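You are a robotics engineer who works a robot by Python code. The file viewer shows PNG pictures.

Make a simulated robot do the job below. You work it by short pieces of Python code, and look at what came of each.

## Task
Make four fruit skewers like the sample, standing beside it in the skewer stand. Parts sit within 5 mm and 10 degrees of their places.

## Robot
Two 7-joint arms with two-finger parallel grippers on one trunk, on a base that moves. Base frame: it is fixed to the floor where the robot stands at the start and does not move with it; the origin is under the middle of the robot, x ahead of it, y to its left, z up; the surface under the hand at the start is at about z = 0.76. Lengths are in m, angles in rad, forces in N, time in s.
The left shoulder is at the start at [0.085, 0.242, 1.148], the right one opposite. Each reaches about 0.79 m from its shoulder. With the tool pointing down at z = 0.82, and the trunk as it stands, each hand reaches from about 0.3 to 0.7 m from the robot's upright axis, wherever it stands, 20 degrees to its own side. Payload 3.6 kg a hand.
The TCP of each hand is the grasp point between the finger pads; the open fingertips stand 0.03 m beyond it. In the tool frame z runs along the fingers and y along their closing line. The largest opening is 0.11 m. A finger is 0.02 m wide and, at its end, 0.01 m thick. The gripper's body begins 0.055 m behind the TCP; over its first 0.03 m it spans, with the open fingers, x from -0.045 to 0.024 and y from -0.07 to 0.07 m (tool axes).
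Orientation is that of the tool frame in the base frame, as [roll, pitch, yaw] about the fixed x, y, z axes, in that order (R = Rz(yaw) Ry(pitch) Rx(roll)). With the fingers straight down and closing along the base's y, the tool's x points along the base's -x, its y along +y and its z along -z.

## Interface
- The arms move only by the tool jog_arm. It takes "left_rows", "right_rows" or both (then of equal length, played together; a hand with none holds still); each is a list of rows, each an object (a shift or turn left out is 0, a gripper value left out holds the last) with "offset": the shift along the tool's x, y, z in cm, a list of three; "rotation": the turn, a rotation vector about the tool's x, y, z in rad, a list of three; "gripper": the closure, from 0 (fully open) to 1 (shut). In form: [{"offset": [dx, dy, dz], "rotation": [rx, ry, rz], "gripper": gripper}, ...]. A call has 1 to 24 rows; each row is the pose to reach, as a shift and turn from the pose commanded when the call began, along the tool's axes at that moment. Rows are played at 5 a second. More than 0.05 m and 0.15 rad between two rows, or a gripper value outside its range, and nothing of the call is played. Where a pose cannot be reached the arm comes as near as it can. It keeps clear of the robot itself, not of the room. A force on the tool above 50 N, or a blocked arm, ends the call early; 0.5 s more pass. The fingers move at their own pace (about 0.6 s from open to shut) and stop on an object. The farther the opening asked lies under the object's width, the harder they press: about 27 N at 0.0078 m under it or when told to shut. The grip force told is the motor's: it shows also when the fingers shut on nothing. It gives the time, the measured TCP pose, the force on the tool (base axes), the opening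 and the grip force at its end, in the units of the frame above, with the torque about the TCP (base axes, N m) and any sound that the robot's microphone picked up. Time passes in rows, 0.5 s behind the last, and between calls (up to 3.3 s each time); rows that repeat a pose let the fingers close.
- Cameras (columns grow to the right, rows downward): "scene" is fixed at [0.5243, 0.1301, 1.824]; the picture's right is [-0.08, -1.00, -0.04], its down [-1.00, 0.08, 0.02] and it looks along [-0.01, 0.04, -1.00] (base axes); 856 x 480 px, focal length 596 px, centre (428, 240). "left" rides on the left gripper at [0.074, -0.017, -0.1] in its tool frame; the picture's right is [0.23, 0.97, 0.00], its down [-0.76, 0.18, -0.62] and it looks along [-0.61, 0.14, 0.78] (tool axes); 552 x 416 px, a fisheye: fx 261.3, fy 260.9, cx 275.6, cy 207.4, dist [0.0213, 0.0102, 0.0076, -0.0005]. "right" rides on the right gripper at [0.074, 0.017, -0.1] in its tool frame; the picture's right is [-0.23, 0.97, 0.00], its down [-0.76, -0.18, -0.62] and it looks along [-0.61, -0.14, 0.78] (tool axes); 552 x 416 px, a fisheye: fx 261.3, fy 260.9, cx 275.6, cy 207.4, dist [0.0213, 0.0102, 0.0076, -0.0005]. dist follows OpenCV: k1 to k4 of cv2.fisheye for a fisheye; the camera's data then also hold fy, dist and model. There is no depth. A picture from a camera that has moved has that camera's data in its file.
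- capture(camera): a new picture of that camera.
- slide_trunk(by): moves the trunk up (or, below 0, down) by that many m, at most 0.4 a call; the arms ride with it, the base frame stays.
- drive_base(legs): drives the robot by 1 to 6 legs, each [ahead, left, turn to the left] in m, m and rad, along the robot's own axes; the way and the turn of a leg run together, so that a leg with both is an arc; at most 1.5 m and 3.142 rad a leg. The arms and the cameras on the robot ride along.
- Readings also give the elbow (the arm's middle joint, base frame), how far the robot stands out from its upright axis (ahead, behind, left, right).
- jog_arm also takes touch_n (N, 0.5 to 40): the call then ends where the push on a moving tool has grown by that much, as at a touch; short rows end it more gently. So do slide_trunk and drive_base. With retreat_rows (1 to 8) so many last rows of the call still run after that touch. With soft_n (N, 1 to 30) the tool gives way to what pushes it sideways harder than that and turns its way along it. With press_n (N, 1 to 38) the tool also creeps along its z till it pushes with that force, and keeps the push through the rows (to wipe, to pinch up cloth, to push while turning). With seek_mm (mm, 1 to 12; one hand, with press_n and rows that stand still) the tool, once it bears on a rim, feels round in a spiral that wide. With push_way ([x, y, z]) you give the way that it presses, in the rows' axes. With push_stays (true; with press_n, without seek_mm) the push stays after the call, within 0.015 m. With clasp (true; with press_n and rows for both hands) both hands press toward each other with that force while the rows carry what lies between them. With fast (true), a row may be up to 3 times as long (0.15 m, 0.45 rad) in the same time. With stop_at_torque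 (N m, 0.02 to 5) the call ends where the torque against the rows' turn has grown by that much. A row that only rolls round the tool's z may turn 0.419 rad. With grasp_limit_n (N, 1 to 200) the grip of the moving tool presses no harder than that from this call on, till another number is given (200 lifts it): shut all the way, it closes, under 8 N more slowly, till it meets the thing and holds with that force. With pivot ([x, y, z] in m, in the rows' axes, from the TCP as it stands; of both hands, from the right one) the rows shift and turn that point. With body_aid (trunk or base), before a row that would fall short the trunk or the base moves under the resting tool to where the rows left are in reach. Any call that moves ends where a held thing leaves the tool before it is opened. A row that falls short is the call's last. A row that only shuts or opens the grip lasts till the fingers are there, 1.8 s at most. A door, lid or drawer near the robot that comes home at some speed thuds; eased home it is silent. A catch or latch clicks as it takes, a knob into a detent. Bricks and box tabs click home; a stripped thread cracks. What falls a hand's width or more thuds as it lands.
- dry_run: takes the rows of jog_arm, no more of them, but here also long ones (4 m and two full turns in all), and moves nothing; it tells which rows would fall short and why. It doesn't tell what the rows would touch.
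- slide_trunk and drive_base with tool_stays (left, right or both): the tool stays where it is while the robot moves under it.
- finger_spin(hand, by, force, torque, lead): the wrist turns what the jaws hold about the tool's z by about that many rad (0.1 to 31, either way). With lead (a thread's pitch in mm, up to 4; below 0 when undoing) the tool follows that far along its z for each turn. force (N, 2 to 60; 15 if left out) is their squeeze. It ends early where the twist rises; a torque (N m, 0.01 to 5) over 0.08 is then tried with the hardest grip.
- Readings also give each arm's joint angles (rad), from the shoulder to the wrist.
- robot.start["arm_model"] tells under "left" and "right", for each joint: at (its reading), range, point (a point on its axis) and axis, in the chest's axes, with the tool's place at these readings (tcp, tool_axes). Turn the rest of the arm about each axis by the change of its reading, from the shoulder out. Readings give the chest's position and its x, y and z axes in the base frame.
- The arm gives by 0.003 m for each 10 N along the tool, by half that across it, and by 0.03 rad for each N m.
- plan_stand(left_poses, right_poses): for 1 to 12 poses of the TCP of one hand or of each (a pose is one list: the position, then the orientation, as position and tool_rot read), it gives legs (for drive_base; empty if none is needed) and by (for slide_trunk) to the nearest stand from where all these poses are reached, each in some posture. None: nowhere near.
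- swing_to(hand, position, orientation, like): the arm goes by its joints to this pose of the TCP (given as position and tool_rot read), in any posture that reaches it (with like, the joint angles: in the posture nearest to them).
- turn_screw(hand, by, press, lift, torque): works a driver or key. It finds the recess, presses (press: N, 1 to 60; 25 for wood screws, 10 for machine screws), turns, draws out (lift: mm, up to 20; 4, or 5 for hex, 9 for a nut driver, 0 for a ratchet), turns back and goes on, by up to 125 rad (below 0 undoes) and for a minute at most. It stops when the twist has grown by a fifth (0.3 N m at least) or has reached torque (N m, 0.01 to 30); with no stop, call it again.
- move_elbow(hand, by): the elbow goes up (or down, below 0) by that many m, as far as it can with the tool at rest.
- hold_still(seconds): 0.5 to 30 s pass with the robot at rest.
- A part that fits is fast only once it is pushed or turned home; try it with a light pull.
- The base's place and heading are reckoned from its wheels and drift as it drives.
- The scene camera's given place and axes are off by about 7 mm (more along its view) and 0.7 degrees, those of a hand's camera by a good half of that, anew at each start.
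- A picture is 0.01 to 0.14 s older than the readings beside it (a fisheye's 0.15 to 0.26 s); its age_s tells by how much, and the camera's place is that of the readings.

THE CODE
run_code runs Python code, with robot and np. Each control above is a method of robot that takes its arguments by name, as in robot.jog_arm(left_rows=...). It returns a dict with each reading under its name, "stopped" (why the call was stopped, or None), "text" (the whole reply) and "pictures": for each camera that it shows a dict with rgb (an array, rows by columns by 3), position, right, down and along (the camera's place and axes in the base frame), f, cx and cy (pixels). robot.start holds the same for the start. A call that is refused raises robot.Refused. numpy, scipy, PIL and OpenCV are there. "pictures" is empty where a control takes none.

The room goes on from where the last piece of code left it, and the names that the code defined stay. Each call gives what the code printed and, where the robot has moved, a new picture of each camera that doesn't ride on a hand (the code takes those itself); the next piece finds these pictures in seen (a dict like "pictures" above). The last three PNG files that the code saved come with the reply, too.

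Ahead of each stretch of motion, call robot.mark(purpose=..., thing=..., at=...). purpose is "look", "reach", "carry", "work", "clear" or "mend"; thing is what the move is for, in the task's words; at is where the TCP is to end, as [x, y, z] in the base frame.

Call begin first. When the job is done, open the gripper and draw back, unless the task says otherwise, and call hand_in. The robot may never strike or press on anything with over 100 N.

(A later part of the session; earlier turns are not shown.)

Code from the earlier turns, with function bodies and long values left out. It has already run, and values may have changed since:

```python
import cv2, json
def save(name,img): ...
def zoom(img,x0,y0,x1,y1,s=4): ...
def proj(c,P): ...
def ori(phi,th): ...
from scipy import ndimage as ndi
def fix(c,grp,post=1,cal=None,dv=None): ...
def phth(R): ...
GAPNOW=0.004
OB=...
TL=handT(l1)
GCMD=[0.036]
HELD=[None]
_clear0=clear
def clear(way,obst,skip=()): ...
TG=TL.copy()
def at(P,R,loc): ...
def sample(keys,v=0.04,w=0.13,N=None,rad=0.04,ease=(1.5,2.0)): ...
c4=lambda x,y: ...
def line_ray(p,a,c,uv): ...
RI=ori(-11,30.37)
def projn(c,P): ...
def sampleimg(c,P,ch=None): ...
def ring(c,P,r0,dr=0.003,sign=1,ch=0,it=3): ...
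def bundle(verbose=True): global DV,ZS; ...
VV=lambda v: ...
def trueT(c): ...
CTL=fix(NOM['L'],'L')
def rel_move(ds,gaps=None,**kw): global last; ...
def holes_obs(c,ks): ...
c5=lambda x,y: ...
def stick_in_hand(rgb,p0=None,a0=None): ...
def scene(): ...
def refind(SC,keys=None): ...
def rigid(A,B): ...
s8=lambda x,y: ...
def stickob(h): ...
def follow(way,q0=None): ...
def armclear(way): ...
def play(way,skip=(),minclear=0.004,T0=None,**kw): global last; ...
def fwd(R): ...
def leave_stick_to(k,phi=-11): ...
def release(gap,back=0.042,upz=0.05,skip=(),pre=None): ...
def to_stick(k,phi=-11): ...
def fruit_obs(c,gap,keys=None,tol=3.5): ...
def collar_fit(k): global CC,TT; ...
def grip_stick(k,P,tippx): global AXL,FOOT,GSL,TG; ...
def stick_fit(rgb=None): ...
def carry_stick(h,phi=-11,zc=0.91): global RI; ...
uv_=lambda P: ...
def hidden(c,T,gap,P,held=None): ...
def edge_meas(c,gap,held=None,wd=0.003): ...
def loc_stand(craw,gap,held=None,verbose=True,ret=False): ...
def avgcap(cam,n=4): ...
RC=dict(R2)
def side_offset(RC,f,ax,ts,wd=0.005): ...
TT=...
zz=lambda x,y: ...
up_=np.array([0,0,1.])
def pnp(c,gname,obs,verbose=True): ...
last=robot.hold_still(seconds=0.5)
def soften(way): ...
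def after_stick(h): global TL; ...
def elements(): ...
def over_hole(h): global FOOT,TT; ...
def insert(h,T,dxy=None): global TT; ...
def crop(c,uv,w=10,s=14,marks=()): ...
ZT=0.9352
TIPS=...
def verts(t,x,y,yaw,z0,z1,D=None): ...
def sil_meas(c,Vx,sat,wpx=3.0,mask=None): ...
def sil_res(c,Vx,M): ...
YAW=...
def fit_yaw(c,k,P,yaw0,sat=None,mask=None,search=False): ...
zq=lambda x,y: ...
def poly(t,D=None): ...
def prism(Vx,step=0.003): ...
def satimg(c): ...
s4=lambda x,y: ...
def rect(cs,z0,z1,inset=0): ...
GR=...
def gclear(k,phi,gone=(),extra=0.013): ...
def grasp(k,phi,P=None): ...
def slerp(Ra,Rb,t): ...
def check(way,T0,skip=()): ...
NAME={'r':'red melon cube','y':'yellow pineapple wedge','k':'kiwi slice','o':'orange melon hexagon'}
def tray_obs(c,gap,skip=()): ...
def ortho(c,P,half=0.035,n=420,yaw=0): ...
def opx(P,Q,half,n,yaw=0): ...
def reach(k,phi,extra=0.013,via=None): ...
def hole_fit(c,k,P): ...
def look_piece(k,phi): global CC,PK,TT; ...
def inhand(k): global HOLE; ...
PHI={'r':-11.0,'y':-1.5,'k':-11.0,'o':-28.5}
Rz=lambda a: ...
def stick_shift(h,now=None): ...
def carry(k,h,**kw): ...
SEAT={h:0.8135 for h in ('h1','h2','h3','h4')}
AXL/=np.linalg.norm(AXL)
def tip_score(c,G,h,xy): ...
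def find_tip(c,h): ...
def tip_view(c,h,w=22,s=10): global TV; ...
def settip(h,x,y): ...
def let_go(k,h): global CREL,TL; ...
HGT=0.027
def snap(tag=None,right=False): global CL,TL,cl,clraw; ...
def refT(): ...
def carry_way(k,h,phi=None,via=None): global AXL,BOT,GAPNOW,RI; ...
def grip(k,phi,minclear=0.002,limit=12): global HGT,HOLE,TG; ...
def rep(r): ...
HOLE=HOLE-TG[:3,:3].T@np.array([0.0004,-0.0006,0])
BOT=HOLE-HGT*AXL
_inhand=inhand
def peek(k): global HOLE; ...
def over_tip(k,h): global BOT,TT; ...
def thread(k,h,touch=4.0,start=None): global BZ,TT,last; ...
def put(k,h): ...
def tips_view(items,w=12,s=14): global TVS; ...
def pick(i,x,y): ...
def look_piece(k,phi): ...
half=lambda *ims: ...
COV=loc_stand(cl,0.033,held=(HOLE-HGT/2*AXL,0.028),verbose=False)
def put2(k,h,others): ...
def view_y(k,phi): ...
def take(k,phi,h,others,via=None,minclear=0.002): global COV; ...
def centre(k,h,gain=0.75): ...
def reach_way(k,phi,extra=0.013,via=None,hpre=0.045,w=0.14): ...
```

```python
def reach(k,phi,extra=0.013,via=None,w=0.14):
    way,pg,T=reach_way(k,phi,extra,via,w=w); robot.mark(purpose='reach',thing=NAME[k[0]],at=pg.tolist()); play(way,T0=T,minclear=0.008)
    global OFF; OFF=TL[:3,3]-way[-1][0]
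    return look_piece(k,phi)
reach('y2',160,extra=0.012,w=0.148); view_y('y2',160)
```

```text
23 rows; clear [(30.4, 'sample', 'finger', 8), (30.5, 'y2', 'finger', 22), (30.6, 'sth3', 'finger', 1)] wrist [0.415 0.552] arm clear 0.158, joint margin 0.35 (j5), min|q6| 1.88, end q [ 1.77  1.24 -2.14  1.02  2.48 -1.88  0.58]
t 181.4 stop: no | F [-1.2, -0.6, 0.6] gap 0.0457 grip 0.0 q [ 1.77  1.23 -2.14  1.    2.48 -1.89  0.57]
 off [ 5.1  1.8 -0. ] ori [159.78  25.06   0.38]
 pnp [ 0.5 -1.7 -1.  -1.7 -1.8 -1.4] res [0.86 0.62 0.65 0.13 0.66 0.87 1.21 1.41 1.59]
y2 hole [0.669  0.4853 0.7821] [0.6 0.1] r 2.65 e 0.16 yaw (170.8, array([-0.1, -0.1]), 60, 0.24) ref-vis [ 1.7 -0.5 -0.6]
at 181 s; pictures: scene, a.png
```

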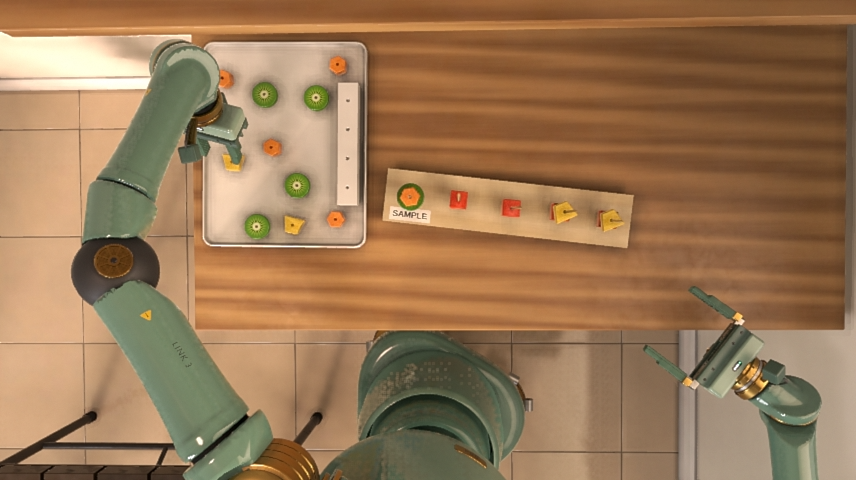

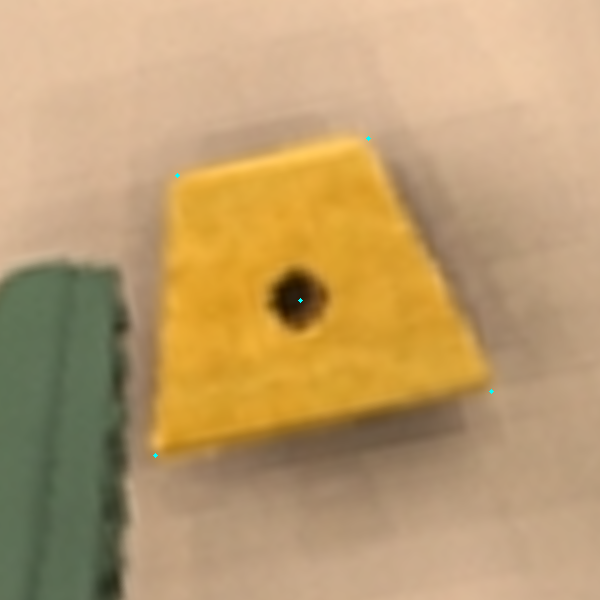

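```python
def carry_way(k,h,phi=None,via=None,w=0.14):
    global RI,BOT,AXL,GAPNOW
    GAPNOW=GR[k[0]]['w']; R0=TG[:3,:3]; AXL=(R0.T@up_)*[1,0,1]; AXL/=np.linalg.norm(AXL); BOT=HOLE-HGT*AXL; b0=R0@BOT+TG[:3,3]
    ph0,th0,_=phth(R0); ph0=ph0+360 if ph0<-120 else ph0; ph1=PHI[k[0]] if phi is None else phi; RI=ori(ph1,th0); tip=TIPS[h]
    vs=[np.array(v) for v in (via or [(0.635,0.25,0.97)])]
    pts=[b0,b0+[0,0,0.055]]+vs+[np.array([tip[0],tip[1],0.974]),tip+[0,0,0.009]]
    L_=np.r_[0,np.cumsum([np.linalg.norm(b-a) for a,b in zip(pts,pts[1:])])]; u=np.clip((L_-L_[1])/(L_[-2]-L_[1]),0,1)
    bl=[0,0.025]+[0.07]*len(vs)+[0.022,0]; sp=[0,0.03]+[0.046]*(len(vs)+1)+[0.014]; Rs=[R0,R0]+[ori(ph0+t*(ph1-ph0),th0) for t in u[2:]]
    keys=[(at(q,R,BOT),R,0.0,b,s) for q,R,b,s in zip(pts,Rs,bl,sp)]
    return soften(sample(keys,v=0.046,w=w))
def carry(k,h,**kw):
    global OFF
    way=carry_way(k,h,**kw); ex={}
    for w in (0.148,0.165,0.18):
        if len(way)>24: way=carry_way(k,h,w=w,**kw); ex={'fast':True} if w>0.15 else {}
    robot.mark(purpose='carry',thing=NAME[k[0]],at=way[-1][0].tolist())
    cz=clear(way[2:-4],OB); assert cz[0][0]>8,cz
    play(way,T0=TG,minclear=0.0015,**ex); OFF=TL[:3,3]-way[-1][0]; return over_tip(k,h)
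def take(k,phi,h,others,via=None,minclear=0.002):
    global COV
    TT[:2,3]-=0.35*OFF[:2]
    i1=grip(k,phi,minclear); save('a.png',half(i1)); i2=carry(k,h,via=via); save('a.png',half(i1,i2))
    COV=loc_stand(cl,GR[k[0]]['w'],held=(HOLE-HGT/2*AXL,0.028),verbose=False); save('b.png',tips_view([(COV,o) for o in others],s=10))
def put2(k,h,others,comp=0.2):
    TT[2,3]=min(TT[2,3],refT()[2,3]+0.001); TT[:2,3]-=comp*OFF[:2]; put(k,h)
    if HELD[0] is None: save('b.png',tips_view([(CREL,h)]+[(CREL,o) for o in others],s=12))
YAW['y2']=171.5
take('y2',YAW['y2']-15.2,'h2',['h3','h1'],via=[(0.625,0.25,0.97)])
```

```text
6 rows; clear [(14.3, 'rim', 'finger', 4), (17.4, 'o3', 'finger', 4), (60.0, 'o1', 'rail', 4)] wrist [0.553 0.562] arm clear 0.268, joint margin 0.40 (j5), min|q6| 1.73, end q [ 1.63  1.17 -2.13  0.95  2.45 -1.73  0.44]
t 183.8 stop: no | F [-0.2, 0.1, 0.2] gap 0.0335 grip 9.7 q [ 1.61  1.16 -2.11  0.9   2.46 -1.76  0.42]
 off [ 2.5  0.2 -1.1] ori [156.41  25.53  -0.09]
 grip - aim [ 2.5  0.2 -1.1] ref-aim [ 2.5  0.2 -1.1]
 in hand: moved [ 0.3 -0.2] r 2.70 e 0.08 side -3.3
23 rows; clear [(7.3, 'sth2', 'held', 22), (14.7, 'sth2', 'finger', 22), (22.9, 'rim', 'finger', 0)] wrist [0.397 0.563] arm clear 0.155, joint margin 0.40 (j5), min|q6| 1.78, end q [ 1.73  0.47 -1.53  1.86  1.95 -2.24 -0.37]
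t 188.6 stop: no | F [0.1, 0.2, -0.7] gap 0.0335 grip 9.6 q [ 1.69  0.47 -1.49  1.87  1.95 -2.3  -0.35]
 off [-1.6 -0.2  2.4] ori [ 0.19 25.9   0.2 ]
 in hand: moved [ 0.1 -0.3] r 2.96 e 0.06 side -3.5
 loc [-0.7 -0.2 -1.5  0.2  0.6 -0.4] la:12 0.01 ul:4 -0.31 ur:4 -0.49 vb:71 0.06 vf:34 0.11 mad 0.14
bottom to tip [  0.9  -0.5 -12.8] axis [-0.0067  0.0039  1.    ] ref-vis [-0.4 -0.9 -1.4]
at 189 s; pictures: scene, a.png, b.png
```

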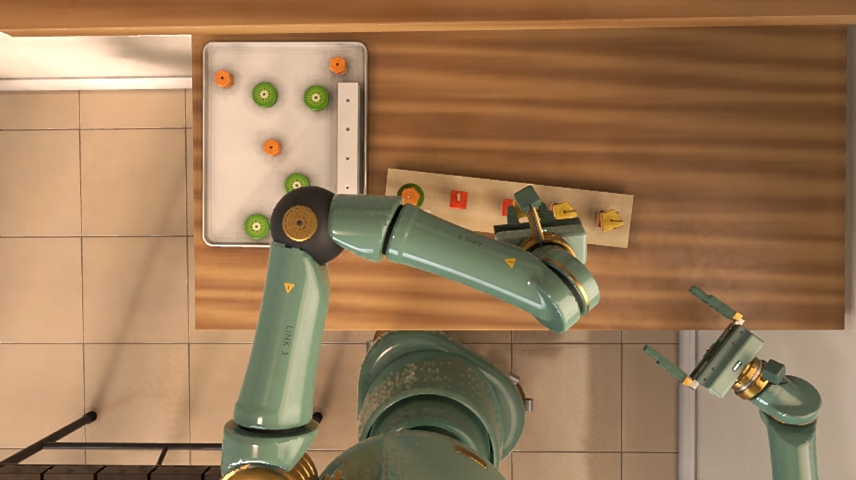

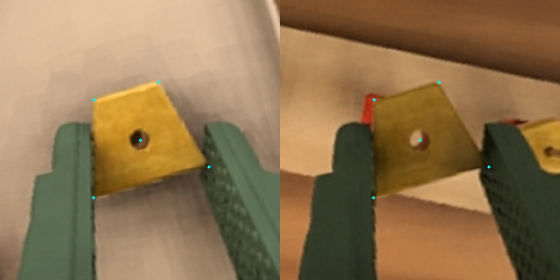

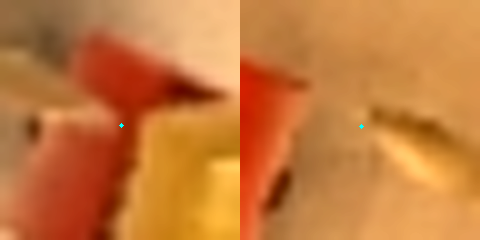

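```python
put2('y2','h2',['h3','h1'])
```

```text
13 rows; clear [(13.1, 'sth3', 'rail', 11), (35.5, 'sth3', 'held', 7), (37.5, 'sth1', 'rail', 11)] wrist [0.406 0.416] arm clear 0.063, joint margin 0.57 (j6), min|q6| 2.13, end q [ 1.4   0.49 -1.49  1.81  1.57 -2.13 -0.49]
t 194.0 stop: stopped in row 13 (left hand): the force on the tool changed | F [0.3, 0.3, -0.3] gap 0.0335 grip 10.2 q [ 1.42  0.48 -1.49  1.82  1.6  -2.15 -0.48]
 off [-1.3  0.1  5.7] ori [ 0.24 25.45  0.07]
 in hand: moved [ 0.4 -0.2] r 2.75 e 0.16 side -3.4
 loc [-0.7 -0.4  0.   0.8  1.7  0.5] la:12 -0.03 ul:3 -0.47 ur:2 -0.39 vb:83 0.01 vf:42 0.03 mad 0.07
bottom z 0.8412 (seat 0.8401) xy off hole [-1.   0.6]
7 rows; clear [(14.2, 'sth3', 'rail', 0), (32.8, 'sth1', 'finger', 0), (92.7, 'sth4', 'finger', 0)] wrist [0.387 0.413] arm clear 0.067, joint margin 0.54 (j6), min|q6| 2.14, end q [ 1.7   0.47 -1.51  1.95  2.   -2.32 -0.25]
t 196.3 stop: no | F [-0.1, -0.1, 0.2] gap 0.0473 grip 0.0 q [ 1.71  0.47 -1.53  1.94  1.99 -2.3  -0.26]
 off [-0.5 -1.4 -2. ] ori [ 0.21 25.38  0.08]
 loc [-0.4 -0.3 -0.9 -0.8  0.6  1.3] la:12 0.07 ul:3 -0.05 ur:4 -0.33 vb:83 0.03 vf:53 0.05 mad 0.10
tip h2 [-4.1 -0.3] score 0.78
at 196 s; pictures: scene, a.png, b.png
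```

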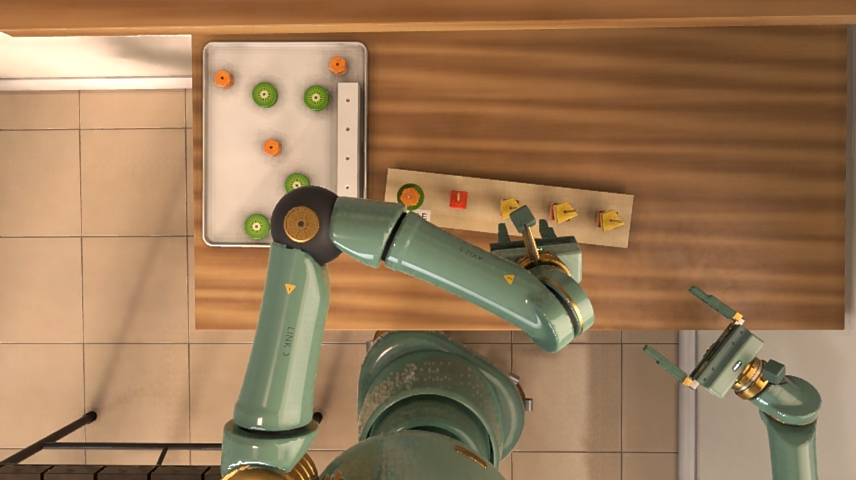

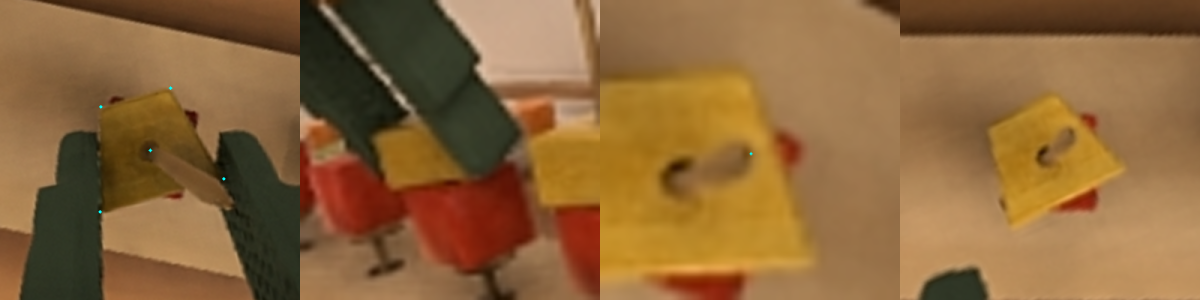

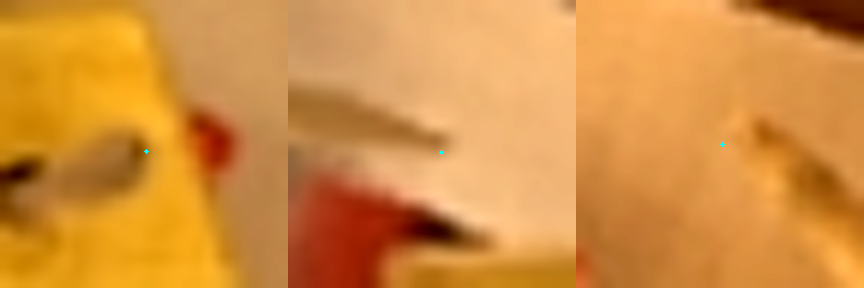

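```python
TIPS['h1']=0.35*TIPS['h1']+0.65*pick(2,741,123); TIPS['h3']=(TIPS['h3']+pick(1,447,141))/2
reach('y4',147,extra=0.012,w=0.148,via=[(0.60,0.22,1.0)]); view_y('y4',147)
now=fix(avgcap('scene',6),'S'); save('b.png',tips_view([(now,h) for h in ('h1','h2','h3','h4')],w=10,s=12))
```

```text
h1 picked [7.9 2.6] was [6.6 3.3]
h3 picked [ 0.7 -7.7] was [-0.  -7.5]
22 rows; clear [(29.1, 'sth2', 'finger', 1), (30.5, 'y4', 'finger', 21), (32.2, 'sth1', 'finger', 5)] wrist [0.384 0.419] arm clear 0.136, joint margin 0.35 (j3), min|q6| 1.81, end q [ 1.93  1.38 -2.21  1.79  2.26 -1.81  0.99]
t 200.9 stop: no | F [0.2, 1.0, -1.5] gap 0.0456 grip 0.0 q [ 1.93  1.39 -2.2   1.8   2.26 -1.84  1.  ]
 off [-0.7  3.2  2.3] ori [146.98  25.31   0.17]
 pnp [-0.1  0.1  0.  -0.  -0.   0.1] res [0.1  0.11]
y4 hole [0.5493 0.3895 0.7822] [ 0.1 -0. ] r 2.54 e 0.16 yaw (160.8, array([-0.7,  0.1]), 58, 0.21) ref-vis [-0.   0.2 -0. ]
at 201 s; pictures: scene, a.png, b.png
```

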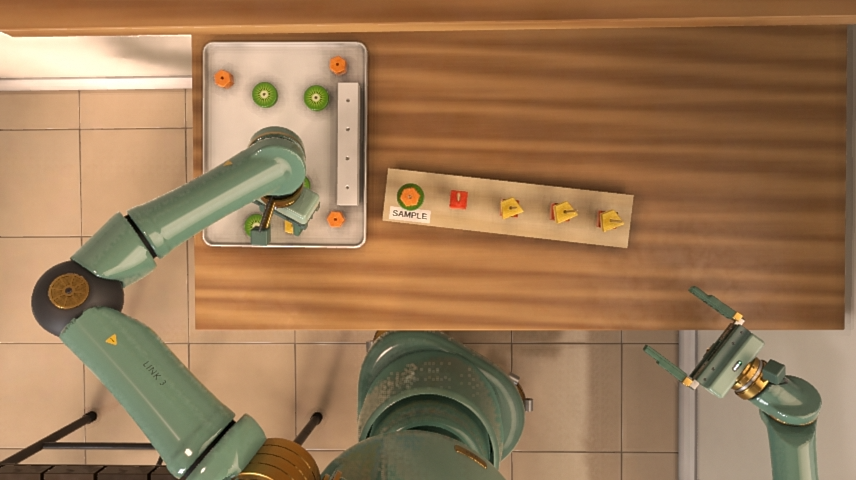

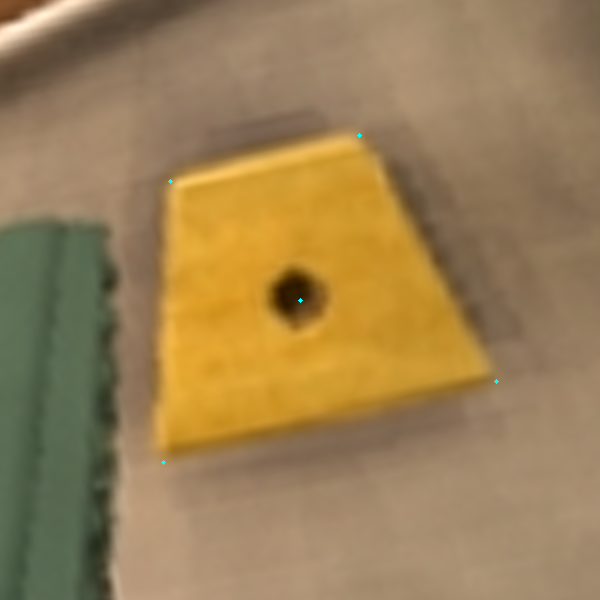

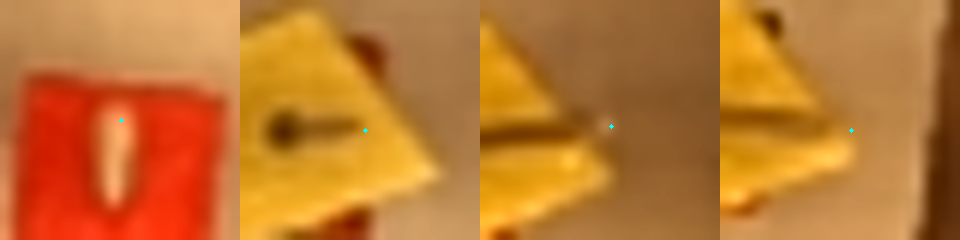

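```python
take('y4',YAW['y4']-15.2,'h1',['h2','h3'],via=[(0.575,0.265,0.972)])
```

```text
6 rows; clear [(11.3, 'k4', 'finger', 4), (13.7, 'rim', 'finger', 4), (20.8, 'o4', 'finger', 4)] wrist [0.42  0.435] arm clear 0.119, joint margin 0.34 (j3), min|q6| 1.63, end q [ 1.79  1.3  -2.22  1.72  2.16 -1.63  0.88]
t 203.2 stop: no | F [-1.1, 0.3, 1.0] gap 0.0336 grip 9.8 q [ 1.78  1.3  -2.2   1.71  2.17 -1.64  0.87]
 off [ 1.8 -0.9 -1.4] ori [145.7   24.91  -0.14]
 grip - aim [ 1.8 -0.9 -1.4] ref-aim [ 1.8 -0.9 -1.4]
 in hand: moved [-0.  -0.1] r 2.70 e 0.10 side -3.4
24 rows; clear [(7.1, 'sth1', 'held', 23), (14.7, 'sth1', 'finger', 23), (15.6, 'rim', 'held', 0)] wrist [0.347 0.433] arm clear 0.114, joint margin 0.37 (j3), min|q6| 1.67, end q [ 1.72  0.79 -1.53  2.09  1.91 -2.17 -0.49]
t 208.2 stop: no | F [-0.6, 0.0, -0.1] gap 0.0335 grip 9.9 q [ 1.71  0.78 -1.51  2.1   1.92 -2.2  -0.48]
 off [-2.2 -0.   0.7] ori [ 0.15 25.11  0.03]
 in hand: moved [1.6 0.3] r 1.60 e 0.17 side -2.2
 loc [-1.4 -0.2 -2.1  0.4  1.3  1.3] la:2 -0.04 ul:3 -0.36 ur:3 -0.61 vb:67 0.04 vf:23 0.11 mad 0.15
bottom to tip [  1.6  -1.4 -11.6] axis [-0.0043  0.002   1.    ] ref-vis [-0.4 -1.5 -1.9]
at 208 s; pictures: scene, a.png, b.png
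```

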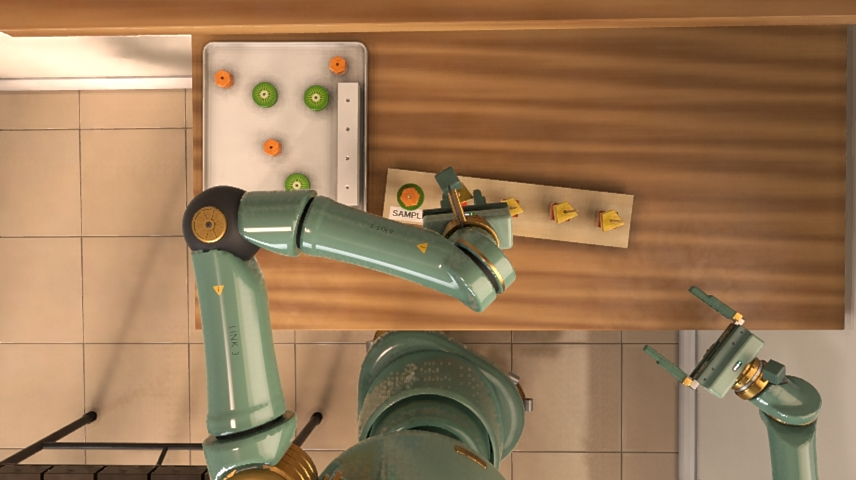

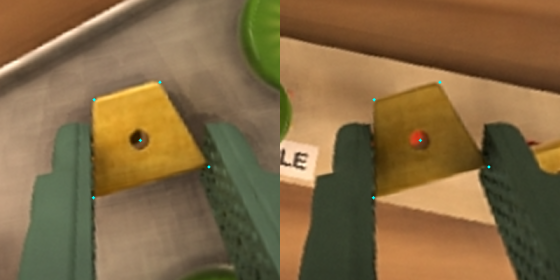

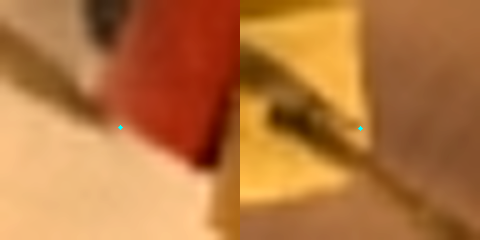

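```python
put2('y4','h1',['h2','h3'])
```

```text
13 rows; clear [(13.0, 'sth2', 'rail', 9), (27.2, 'sample', 'finger', 10), (37.0, 'sth2', 'held', 10)] wrist [0.351 0.364] arm clear 0.076, joint margin 0.42 (j4), min|q6| 2.03, end q [ 1.43  0.75 -1.55  2.04  1.53 -2.03 -0.55]
t 213.7 stop: stopped in row 13 (left hand): the force on the tool changed | F [-0.9, -0.6, 0.2] gap 0.0335 grip 10.1 q [ 1.44  0.75 -1.54  2.05  1.56 -2.05 -0.53]
 off [-0.  -0.3  6.1] ori [ 0.19 25.13  0.03]
 in hand: moved [-0.3 -0.4] r 2.79 e 0.17 side -3.9
 loc [-1.1 -0.4  0.1 -0.4  2.9  0.2] la:12 0.01 ur:3 -0.34 vb:83 0.00 vf:21 0.04 mad 0.06
bottom z 0.8414 (seat 0.8401) xy off hole [0.2 0.4]
7 rows; clear [(13.7, 'sth2', 'rail', 0), (20.5, 'sample', 'finger', 0), (92.4, 'sth3', 'finger', 0)] wrist [0.33  0.362] arm clear 0.080, joint margin 0.33 (j4), min|q6| 2.05, end q [ 1.73  0.74 -1.54  2.18  1.98 -2.25 -0.31]
t 215.8 stop: no | F [1.2, 0.0, 0.4] gap 0.0475 grip 0.1 q [ 1.74  0.74 -1.55  2.17  1.98 -2.24 -0.32]
 off [ 0.1 -1.  -1.7] ori [ 0.19 25.03  0.  ]
 loc [-0.4 -0.2 -1.2 -1.1  1.8  1.2] la:6 -0.00 ul:3 -0.29 ur:4 -0.50 vb:77 0.01 vf:53 0.06 mad 0.14
tip h1 [5.3 3.2] score 0.57
at 216 s; pictures: scene, a.png, b.png
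```

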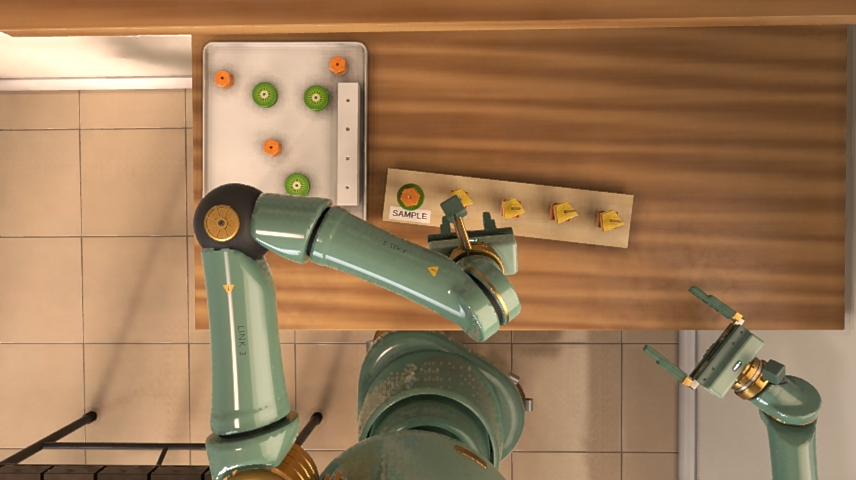

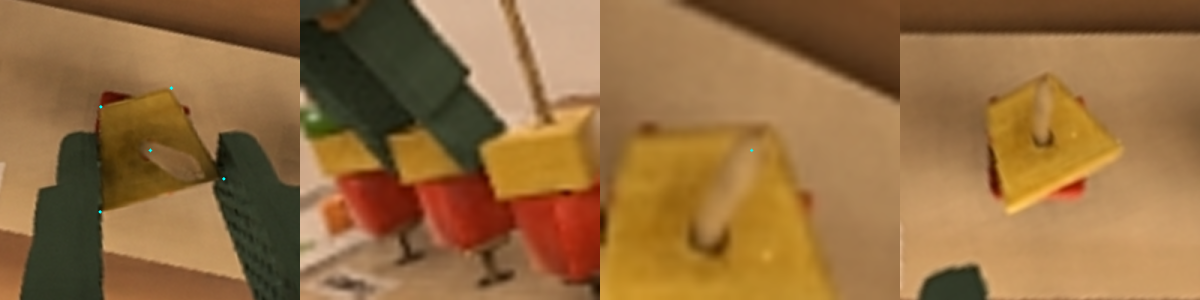

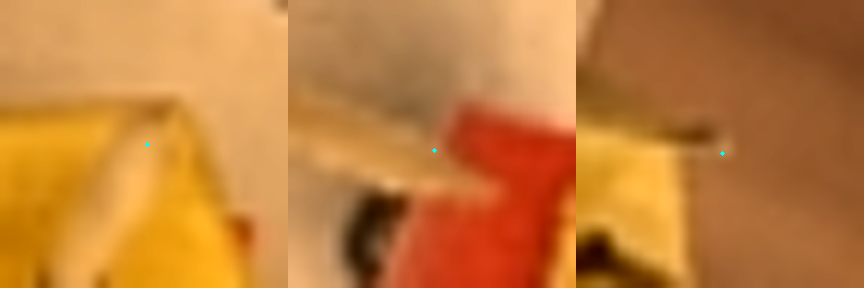

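```python
TIPS['h1']=pick(0,165,109); TIPS['h2']=pick(1,502,190)
for h in SEAT: SEAT[h]=0.8596
def tipcheck(hs=('h1','h2','h3','h4')):
    now=fix(avgcap('scene',6),'S'); return tips_view([(now,h) for h in hs],w=10,s=12)
reach('k3',20,extra=0.014); save('b.png',tipcheck())
print(ring(CC,PK-[0,0,0.005],0.0225,sign=-1,ch=(0,1,-1.3)))
```

```text
h1 picked [7.3 2.7] was [5.3 3.2]
h2 picked [-5.4 -5.6] was [-4.1 -0.3]
12 rows; clear [(30.1, 'sth1', 'finger', 1), (34.9, 'sample', 'finger', 1), (35.8, 'k3', 'finger', 11)] wrist [0.322 0.354] arm clear 0.146, joint margin 0.30 (j4), min|q6| 1.41, end q [ 1.3   1.57 -1.56  2.08  1.47 -1.41 -1.11]
t 218.7 stop: no | F [0.4, 0.0, -0.8] gap 0.0595 grip 0.1 q [ 1.3   1.57 -1.55  2.08  1.48 -1.43 -1.1 ]
 off [-1.7 -0.1  0.3] ori [20.09 14.89 -0.35]
 pnp [-0.1  0.8 -0.2 -0.9  1.   1.2] res [0.79 0.77 0.82 0.78 1.11 1.22 1.46 1.39]
k3 hole [0.6175 0.3764 0.7751] [-0.3 -0.5] r 2.71 e 0.09 yaw None ref-vis [ 0.6  0.4 -0.5]
(array([0.6168, 0.3759, 0.7701]), np.float64(0.022422706901395754), np.float64(0.15751184360266596))
at 219 s; pictures: scene, a.png, b.png
```

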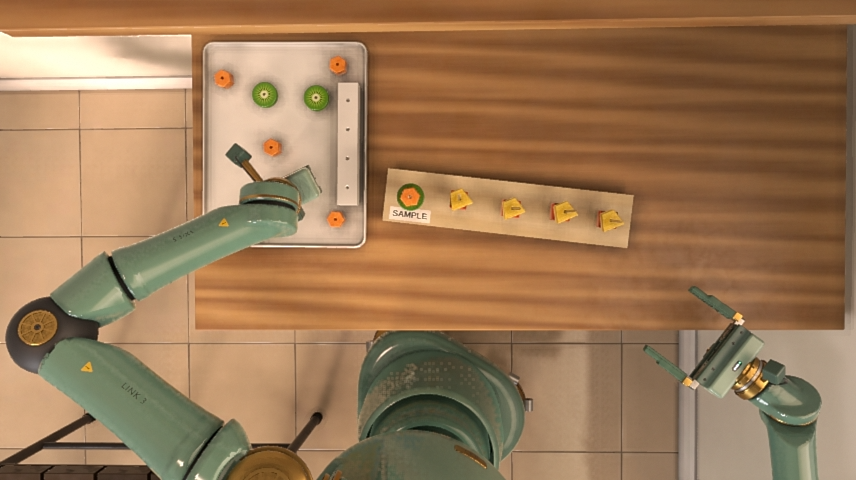

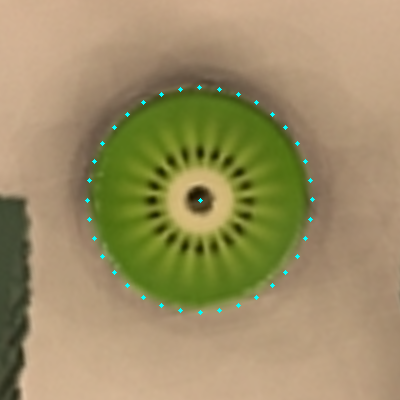

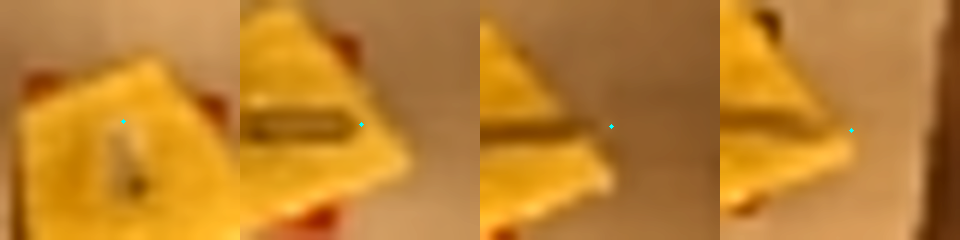

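```python
take('k3',20,'h4',['h3','h2'],via=[(0.615,0.22,0.972)])
```

```text
6 rows; clear [(24.7, 'holder', 'finger', 4), (33.4, 'k4', 'finger', 4), (52.7, 'o4', 'finger', 4)] wrist [0.355 0.372] arm clear 0.131, joint margin 0.44 (j4), min|q6| 1.29, end q [ 1.23  1.51 -1.61  2.    1.34 -1.29 -1.1 ]
t 221.5 stop: no | F [0.0, 1.0, 1.2] gap 0.039 grip 4.4 q [ 1.22  1.51 -1.59  2.01  1.35 -1.3  -1.09]
 off [-1.3 -1.8  1.7] ori [20.07 14.97  0.01]
 pnp [ 0.1 -0.5 -0.4  0.5  1.1  0.8] res [0.5  0.34 0.59]
 grip - aim [-0.6 -1.6  1.8] ref-aim [-1.3 -1.8  1.7]
 in hand: moved [ 0.  -0.1] r 2.70 e 0.10 side 0.1
Traceback (most recent call last):
  File "code92", line 2, in <module>
    take('k3',20,'h4',['h3','h2'],via=[(0.615,0.22,0.972)])
    ~~~~^^^^^^^^^^^^^^^^^^^^^^^^^^^^^^^^^^^^^^^^^^^^^^^^^^^
  File "code86", line 23, in take
    i1=grip(k,phi,minclear); save('a.png',half(i1)); i2=carry(k,h,via=via); save('a.png',half(i1,i2))
  File "code67", line 12, in grip
    assert abs(last['left_finger_gap']-GR[k[0]]['w'])<0.004 and last['left_grip_force']>5,'grip'
           ^^^^^^^^^^^^^^^^^^^^^^^^^^^^^^^^^^^^^^^^^^^^^^^^^^^^^^^^^^^^^^^^^^^^^^^^^^^^^^
AssertionError: grip
at 221 s; pictures: scene
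```

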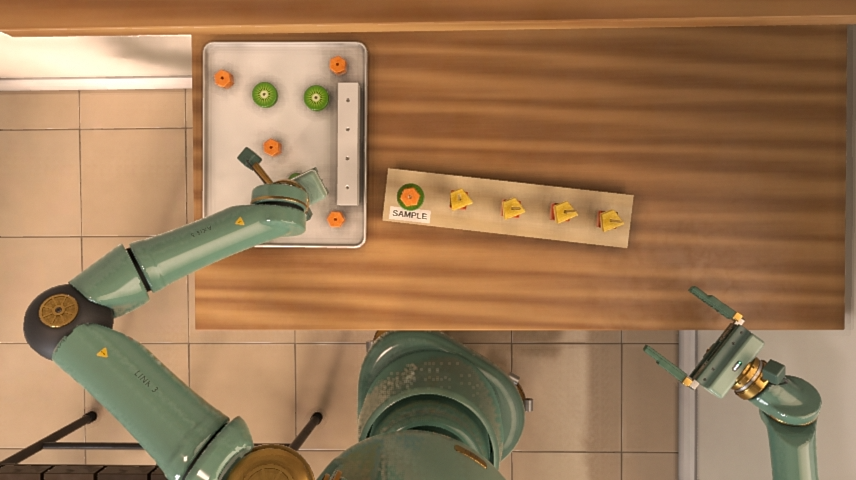

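```python
print(last['text'])
snap(); save('a.png',zoom(avgcap('left',3)['rgb'],190,110,380,270,6))
RC['rgb']=avgcap('right',4)['rgb']; u=proj(RC,PK)[0].astype(int); save('b.png',zoom(RC['rgb'],u[0]-30,max(0,u[1]-35),u[0]+30,u[1]+15,12))
```

```text
time: 221.5
left_position: [0.6104, 0.3723, 0.798]
left_tool_rot: [-3.141, -0.261, 0.352]
left_ft_force: [0.0, 1.0, 1.2]
left_torque: [-0.01, -0.04, -0.02]
left_finger_gap: 0.039
left_grip_force: 4.4
left_joint angles: [1.218, 1.506, -1.592, 2.011, 1.349, -1.299, -1.093]
left_elbow: [0.449, 0.5793, 1.1213]
right_position: [0.3237, -0.2448, 0.8493]
right_tool_rot: [3.125, -1.395, 0.849]
right_ft_force: [0.3, 0.0, -0.1]
right_torque: [-0.01, 0.02, -0.01]
right_finger_gap: 0.1102
right_grip_force: 0.0
right_joint angles: [0.864, 0.89, -1.084, 1.384, -0.794, 1.164, -2.173]
right_elbow: [-0.065, -0.3087, 0.9891]
left joints allow a turn about the tool's z of: [1.92, -4.014]
trunk travel left (down, up): [-0.265, 0.498]
robot x, y, heading: [0.0217, 0.2082, -0.621]
stands out: [0.577, 0.301, 0.615, 0.54]
chest position: [0.077, 0.1686, 1.1525]
chest axes: [[0.7981, -0.5746, -0.1814], [0.5843, 0.8116, 0.0], [0.1472, -0.106, 0.9834]]
at 221 s; pictures: a.png, b.png
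```

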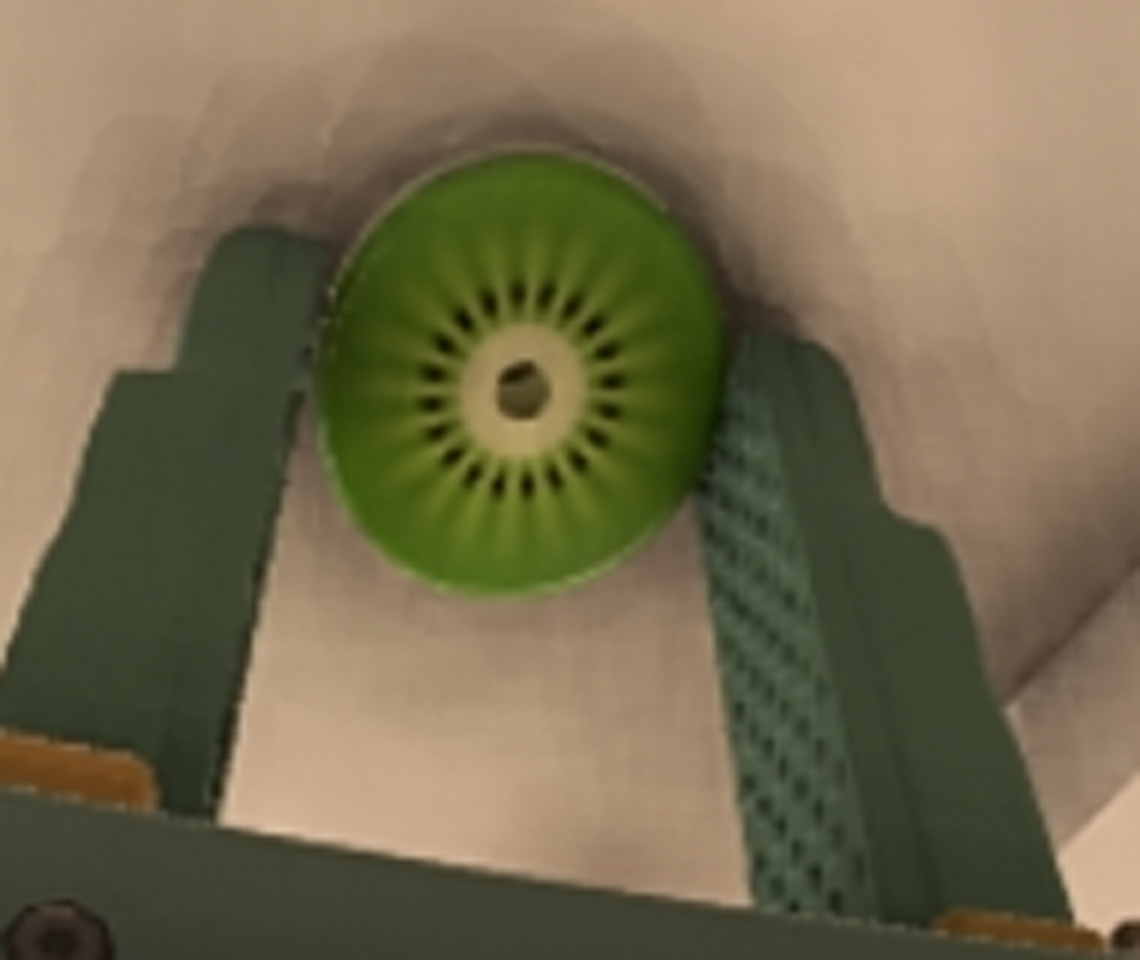

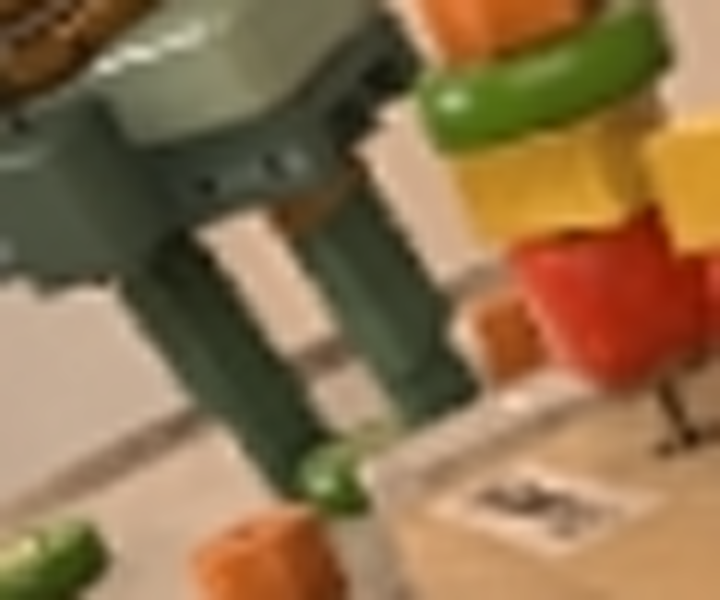

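```python
def oval(c,Q,ph):
    out=[]
    for a in (0,90,180,270):
        u=np.array([np.cos(np.radians(ph+a)),np.sin(np.radians(ph+a)),0]); rs=np.linspace(0.015,0.027,61); I=sampleimg(c,Q+rs[:,None]*u)@[0,1,-1.3]
        out.append(rs[ndi.gaussian_filter1d(I,2,order=1,mode='nearest').argmin()]*1000)
    return np.round(out,1)
def handcam():
    c=dict(CTL); Rg=TG[:3,:3]; c.update(rgb=cl['rgb'],position=Rg@CTL['position'],right=Rg@CTL['right'],down=Rg@CTL['down'],along=Rg@CTL['along']); return c
print(oval(handcam(),TG[:3,:3]@HOLE-[0,0,0.004],20))
robot.mark(purpose='mend',thing='kiwi slice',at=TG[:3,3].tolist())
rel_move([(0,0,0),(0,0,0)],gaps=[0.041,0.041])
print(oval(handcam(),TG[:3,:3]@HOLE-[0,0,0.004],20)); save('a.png',_inhand('k3'))
```

```text
[21.8 19.6 23.4 20.4]
t 222.0 stop: no | F [0.2, -0.4, 0.3] gap 0.0413 grip 0.1 q [ 1.22  1.5  -1.59  2.01  1.35 -1.3  -1.09]
 moved [ 0.5 -0.5  0.5]
[21.8 20.6 23.  20.6]
 in hand: moved [-0.1  0.3] r 2.73 e 0.08 side -0.2
at 222 s; pictures: scene, a.png
```

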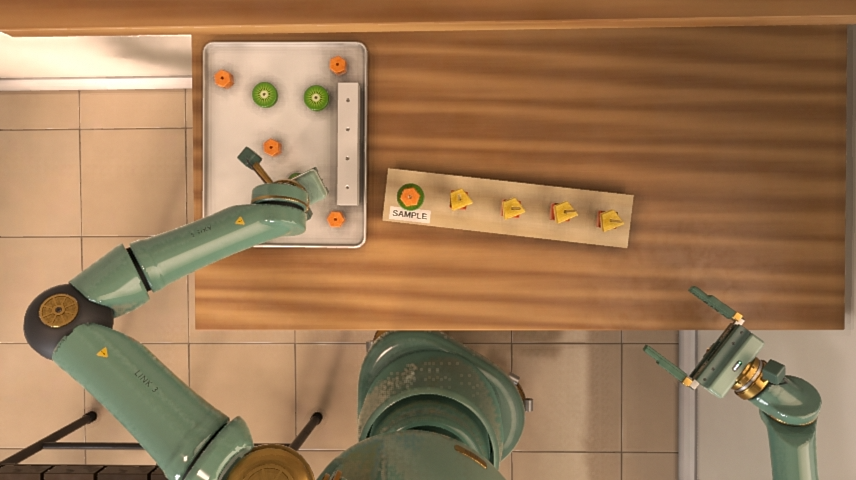

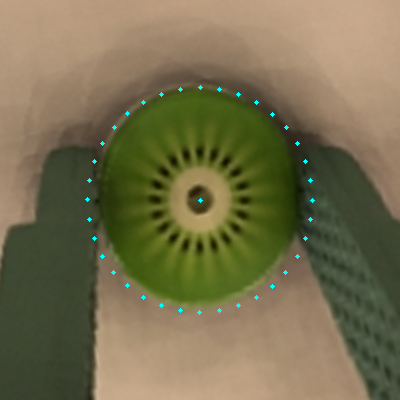

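```python
last=robot.hold_still(seconds=1.0); rep(last); snap()
print(oval(handcam(),TG[:3,:3]@HOLE-[0,0,0.004],20)); save('a.png',zoom(avgcap('left',3)['rgb'],215,120,345,240,6))
```

```text
t 223.0 stop: no | F [-0.3, -0.8, -0.5] gap 0.0376 grip 17.5 q [ 1.22  1.51 -1.59  2.01  1.35 -1.3  -1.09]
[21.8 18.4 23.  19.6]
at 223 s; pictures: scene, a.png
```

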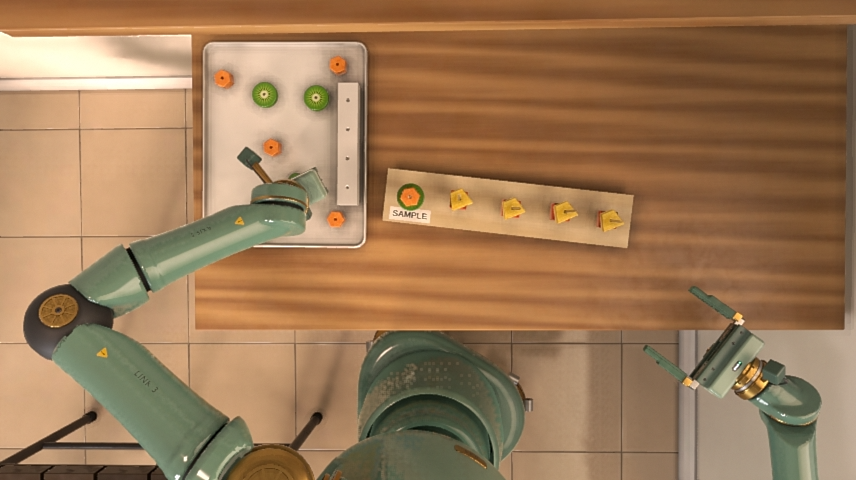

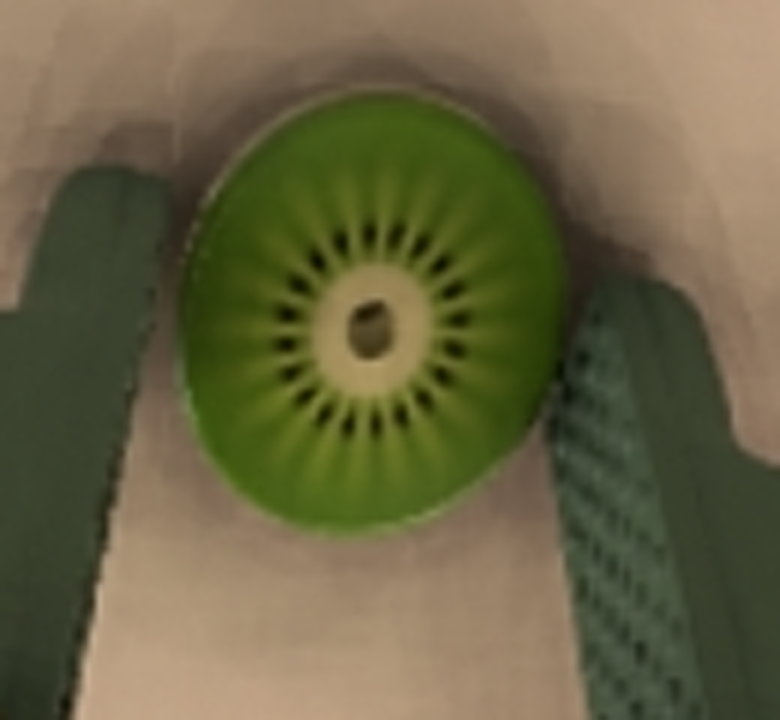

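```python
print(last['text'])
c=avgcap('left',3)
save('a.png',cv2.resize(c['rgb'],None,fx=2,fy=2,interpolation=cv2.INTER_CUBIC))
print(GCMD, HOLE, TG)
```

```text
time: 223.0
left_position: [0.6107, 0.3726, 0.7984]
left_tool_rot: [-3.141, -0.261, 0.352]
left_ft_force: [-0.3, -0.8, -0.5]
left_mean force: [-0.3, 0.07, 0.13]
left_torque: [-0.01, -0.01, 0.03]
left_finger_gap: 0.0376
left_grip_force: 17.5
left_joint angles: [1.218, 1.506, -1.59, 2.009, 1.351, -1.3, -1.094]
left_elbow: [0.4509, 0.5787, 1.1271]
right_position: [0.3237, -0.2448, 0.8493]
right_tool_rot: [3.125, -1.395, 0.847]
right_ft_force: [-0.2, 0.2, 0.5]
right_mean force: [0.19, 0.14, 0.05]
right_torque: [0.02, -0.02, -0.01]
right_finger_gap: 0.1102
right_grip_force: 0.1
right_joint angles: [0.864, 0.89, -1.084, 1.384, -0.794, 1.166, -2.173]
right_elbow: [-0.065, -0.3087, 0.9891]
trunk travel left (down, up): [-0.265, 0.498]
robot x, y, heading: [0.0217, 0.2082, -0.621]
stands out: [0.577, 0.301, 0.615, 0.54]
chest position: [0.077, 0.1686, 1.1525]
chest axes: [[0.7981, -0.5746, -0.1814], [0.5843, 0.8116, 0.0], [0.1472, -0.1059, 0.9834]]
[0.041] [ 0.001  -0.0002  0.0243] [[ 0.9071  0.343   0.2438  0.6112]
 [ 0.3316 -0.9393  0.0876  0.3727]
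 [ 0.2591  0.0014 -0.9659  0.7984]
 [ 0.      0.      0.      1.    ]]
at 223 s; pictures: a.png
```

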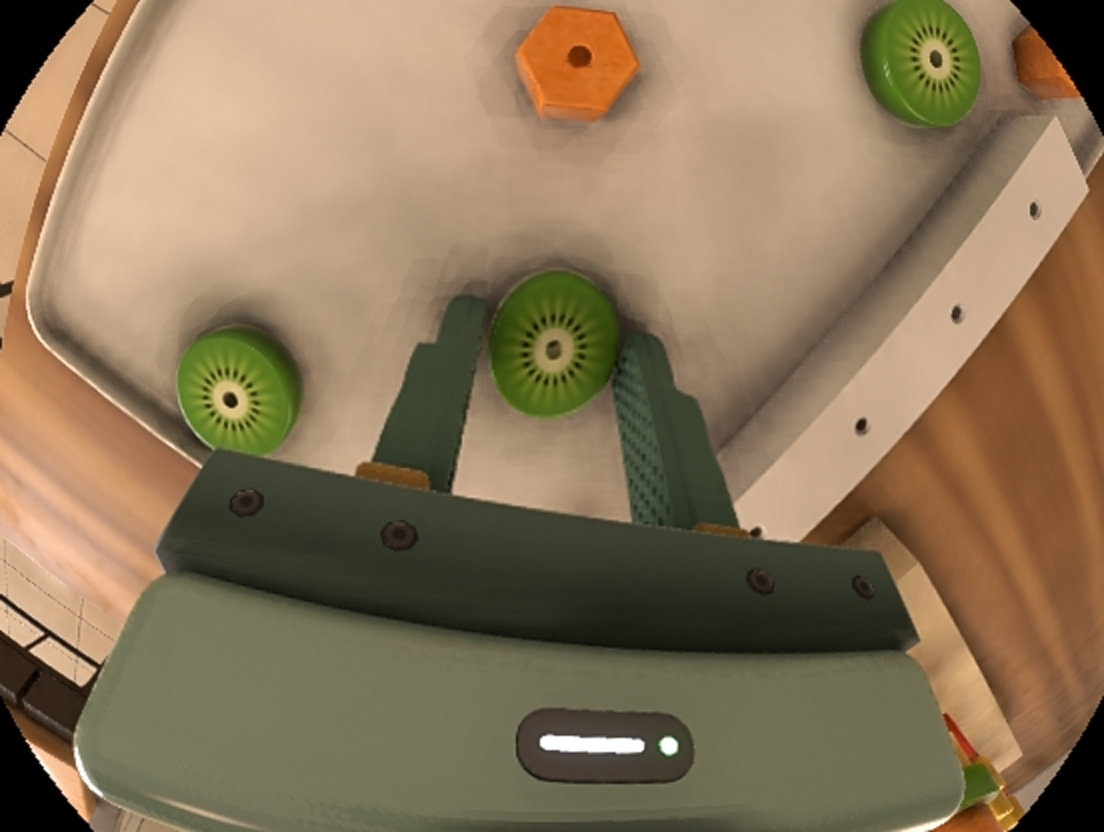

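```python
robot.mark(purpose='mend',thing=NAME['k'],at=TL[:3,3].tolist())
rel_move([(0,0,0)]*3,gaps=[0.0]*3,grasp_limit_n=4)
c=avgcap('left',3); cl['rgb']=c['rgb']
print(oval(handcam(),TG[:3,:3]@HOLE-[0,0,0.004],20))
r=robot.capture(camera='left'); print({k:v for k,v in r.items() if 'grip' in k or 'gap' in k})
save('a.png',cv2.resize(c['rgb'][100:300,170:400],None,fx=4,fy=4,interpolation=cv2.INTER_CUBIC))
```

```text
t 224.3 stop: no | F [-0.3, -0.2, 0.3] gap 0.0368 grip 4.0 q [ 1.22  1.5  -1.59  2.01  1.36 -1.31 -1.09]
 moved [ 1.1 -0.7  0. ]
[21.4 17.8 23.8 19.6]
{}
at 224 s; pictures: scene, a.png
```

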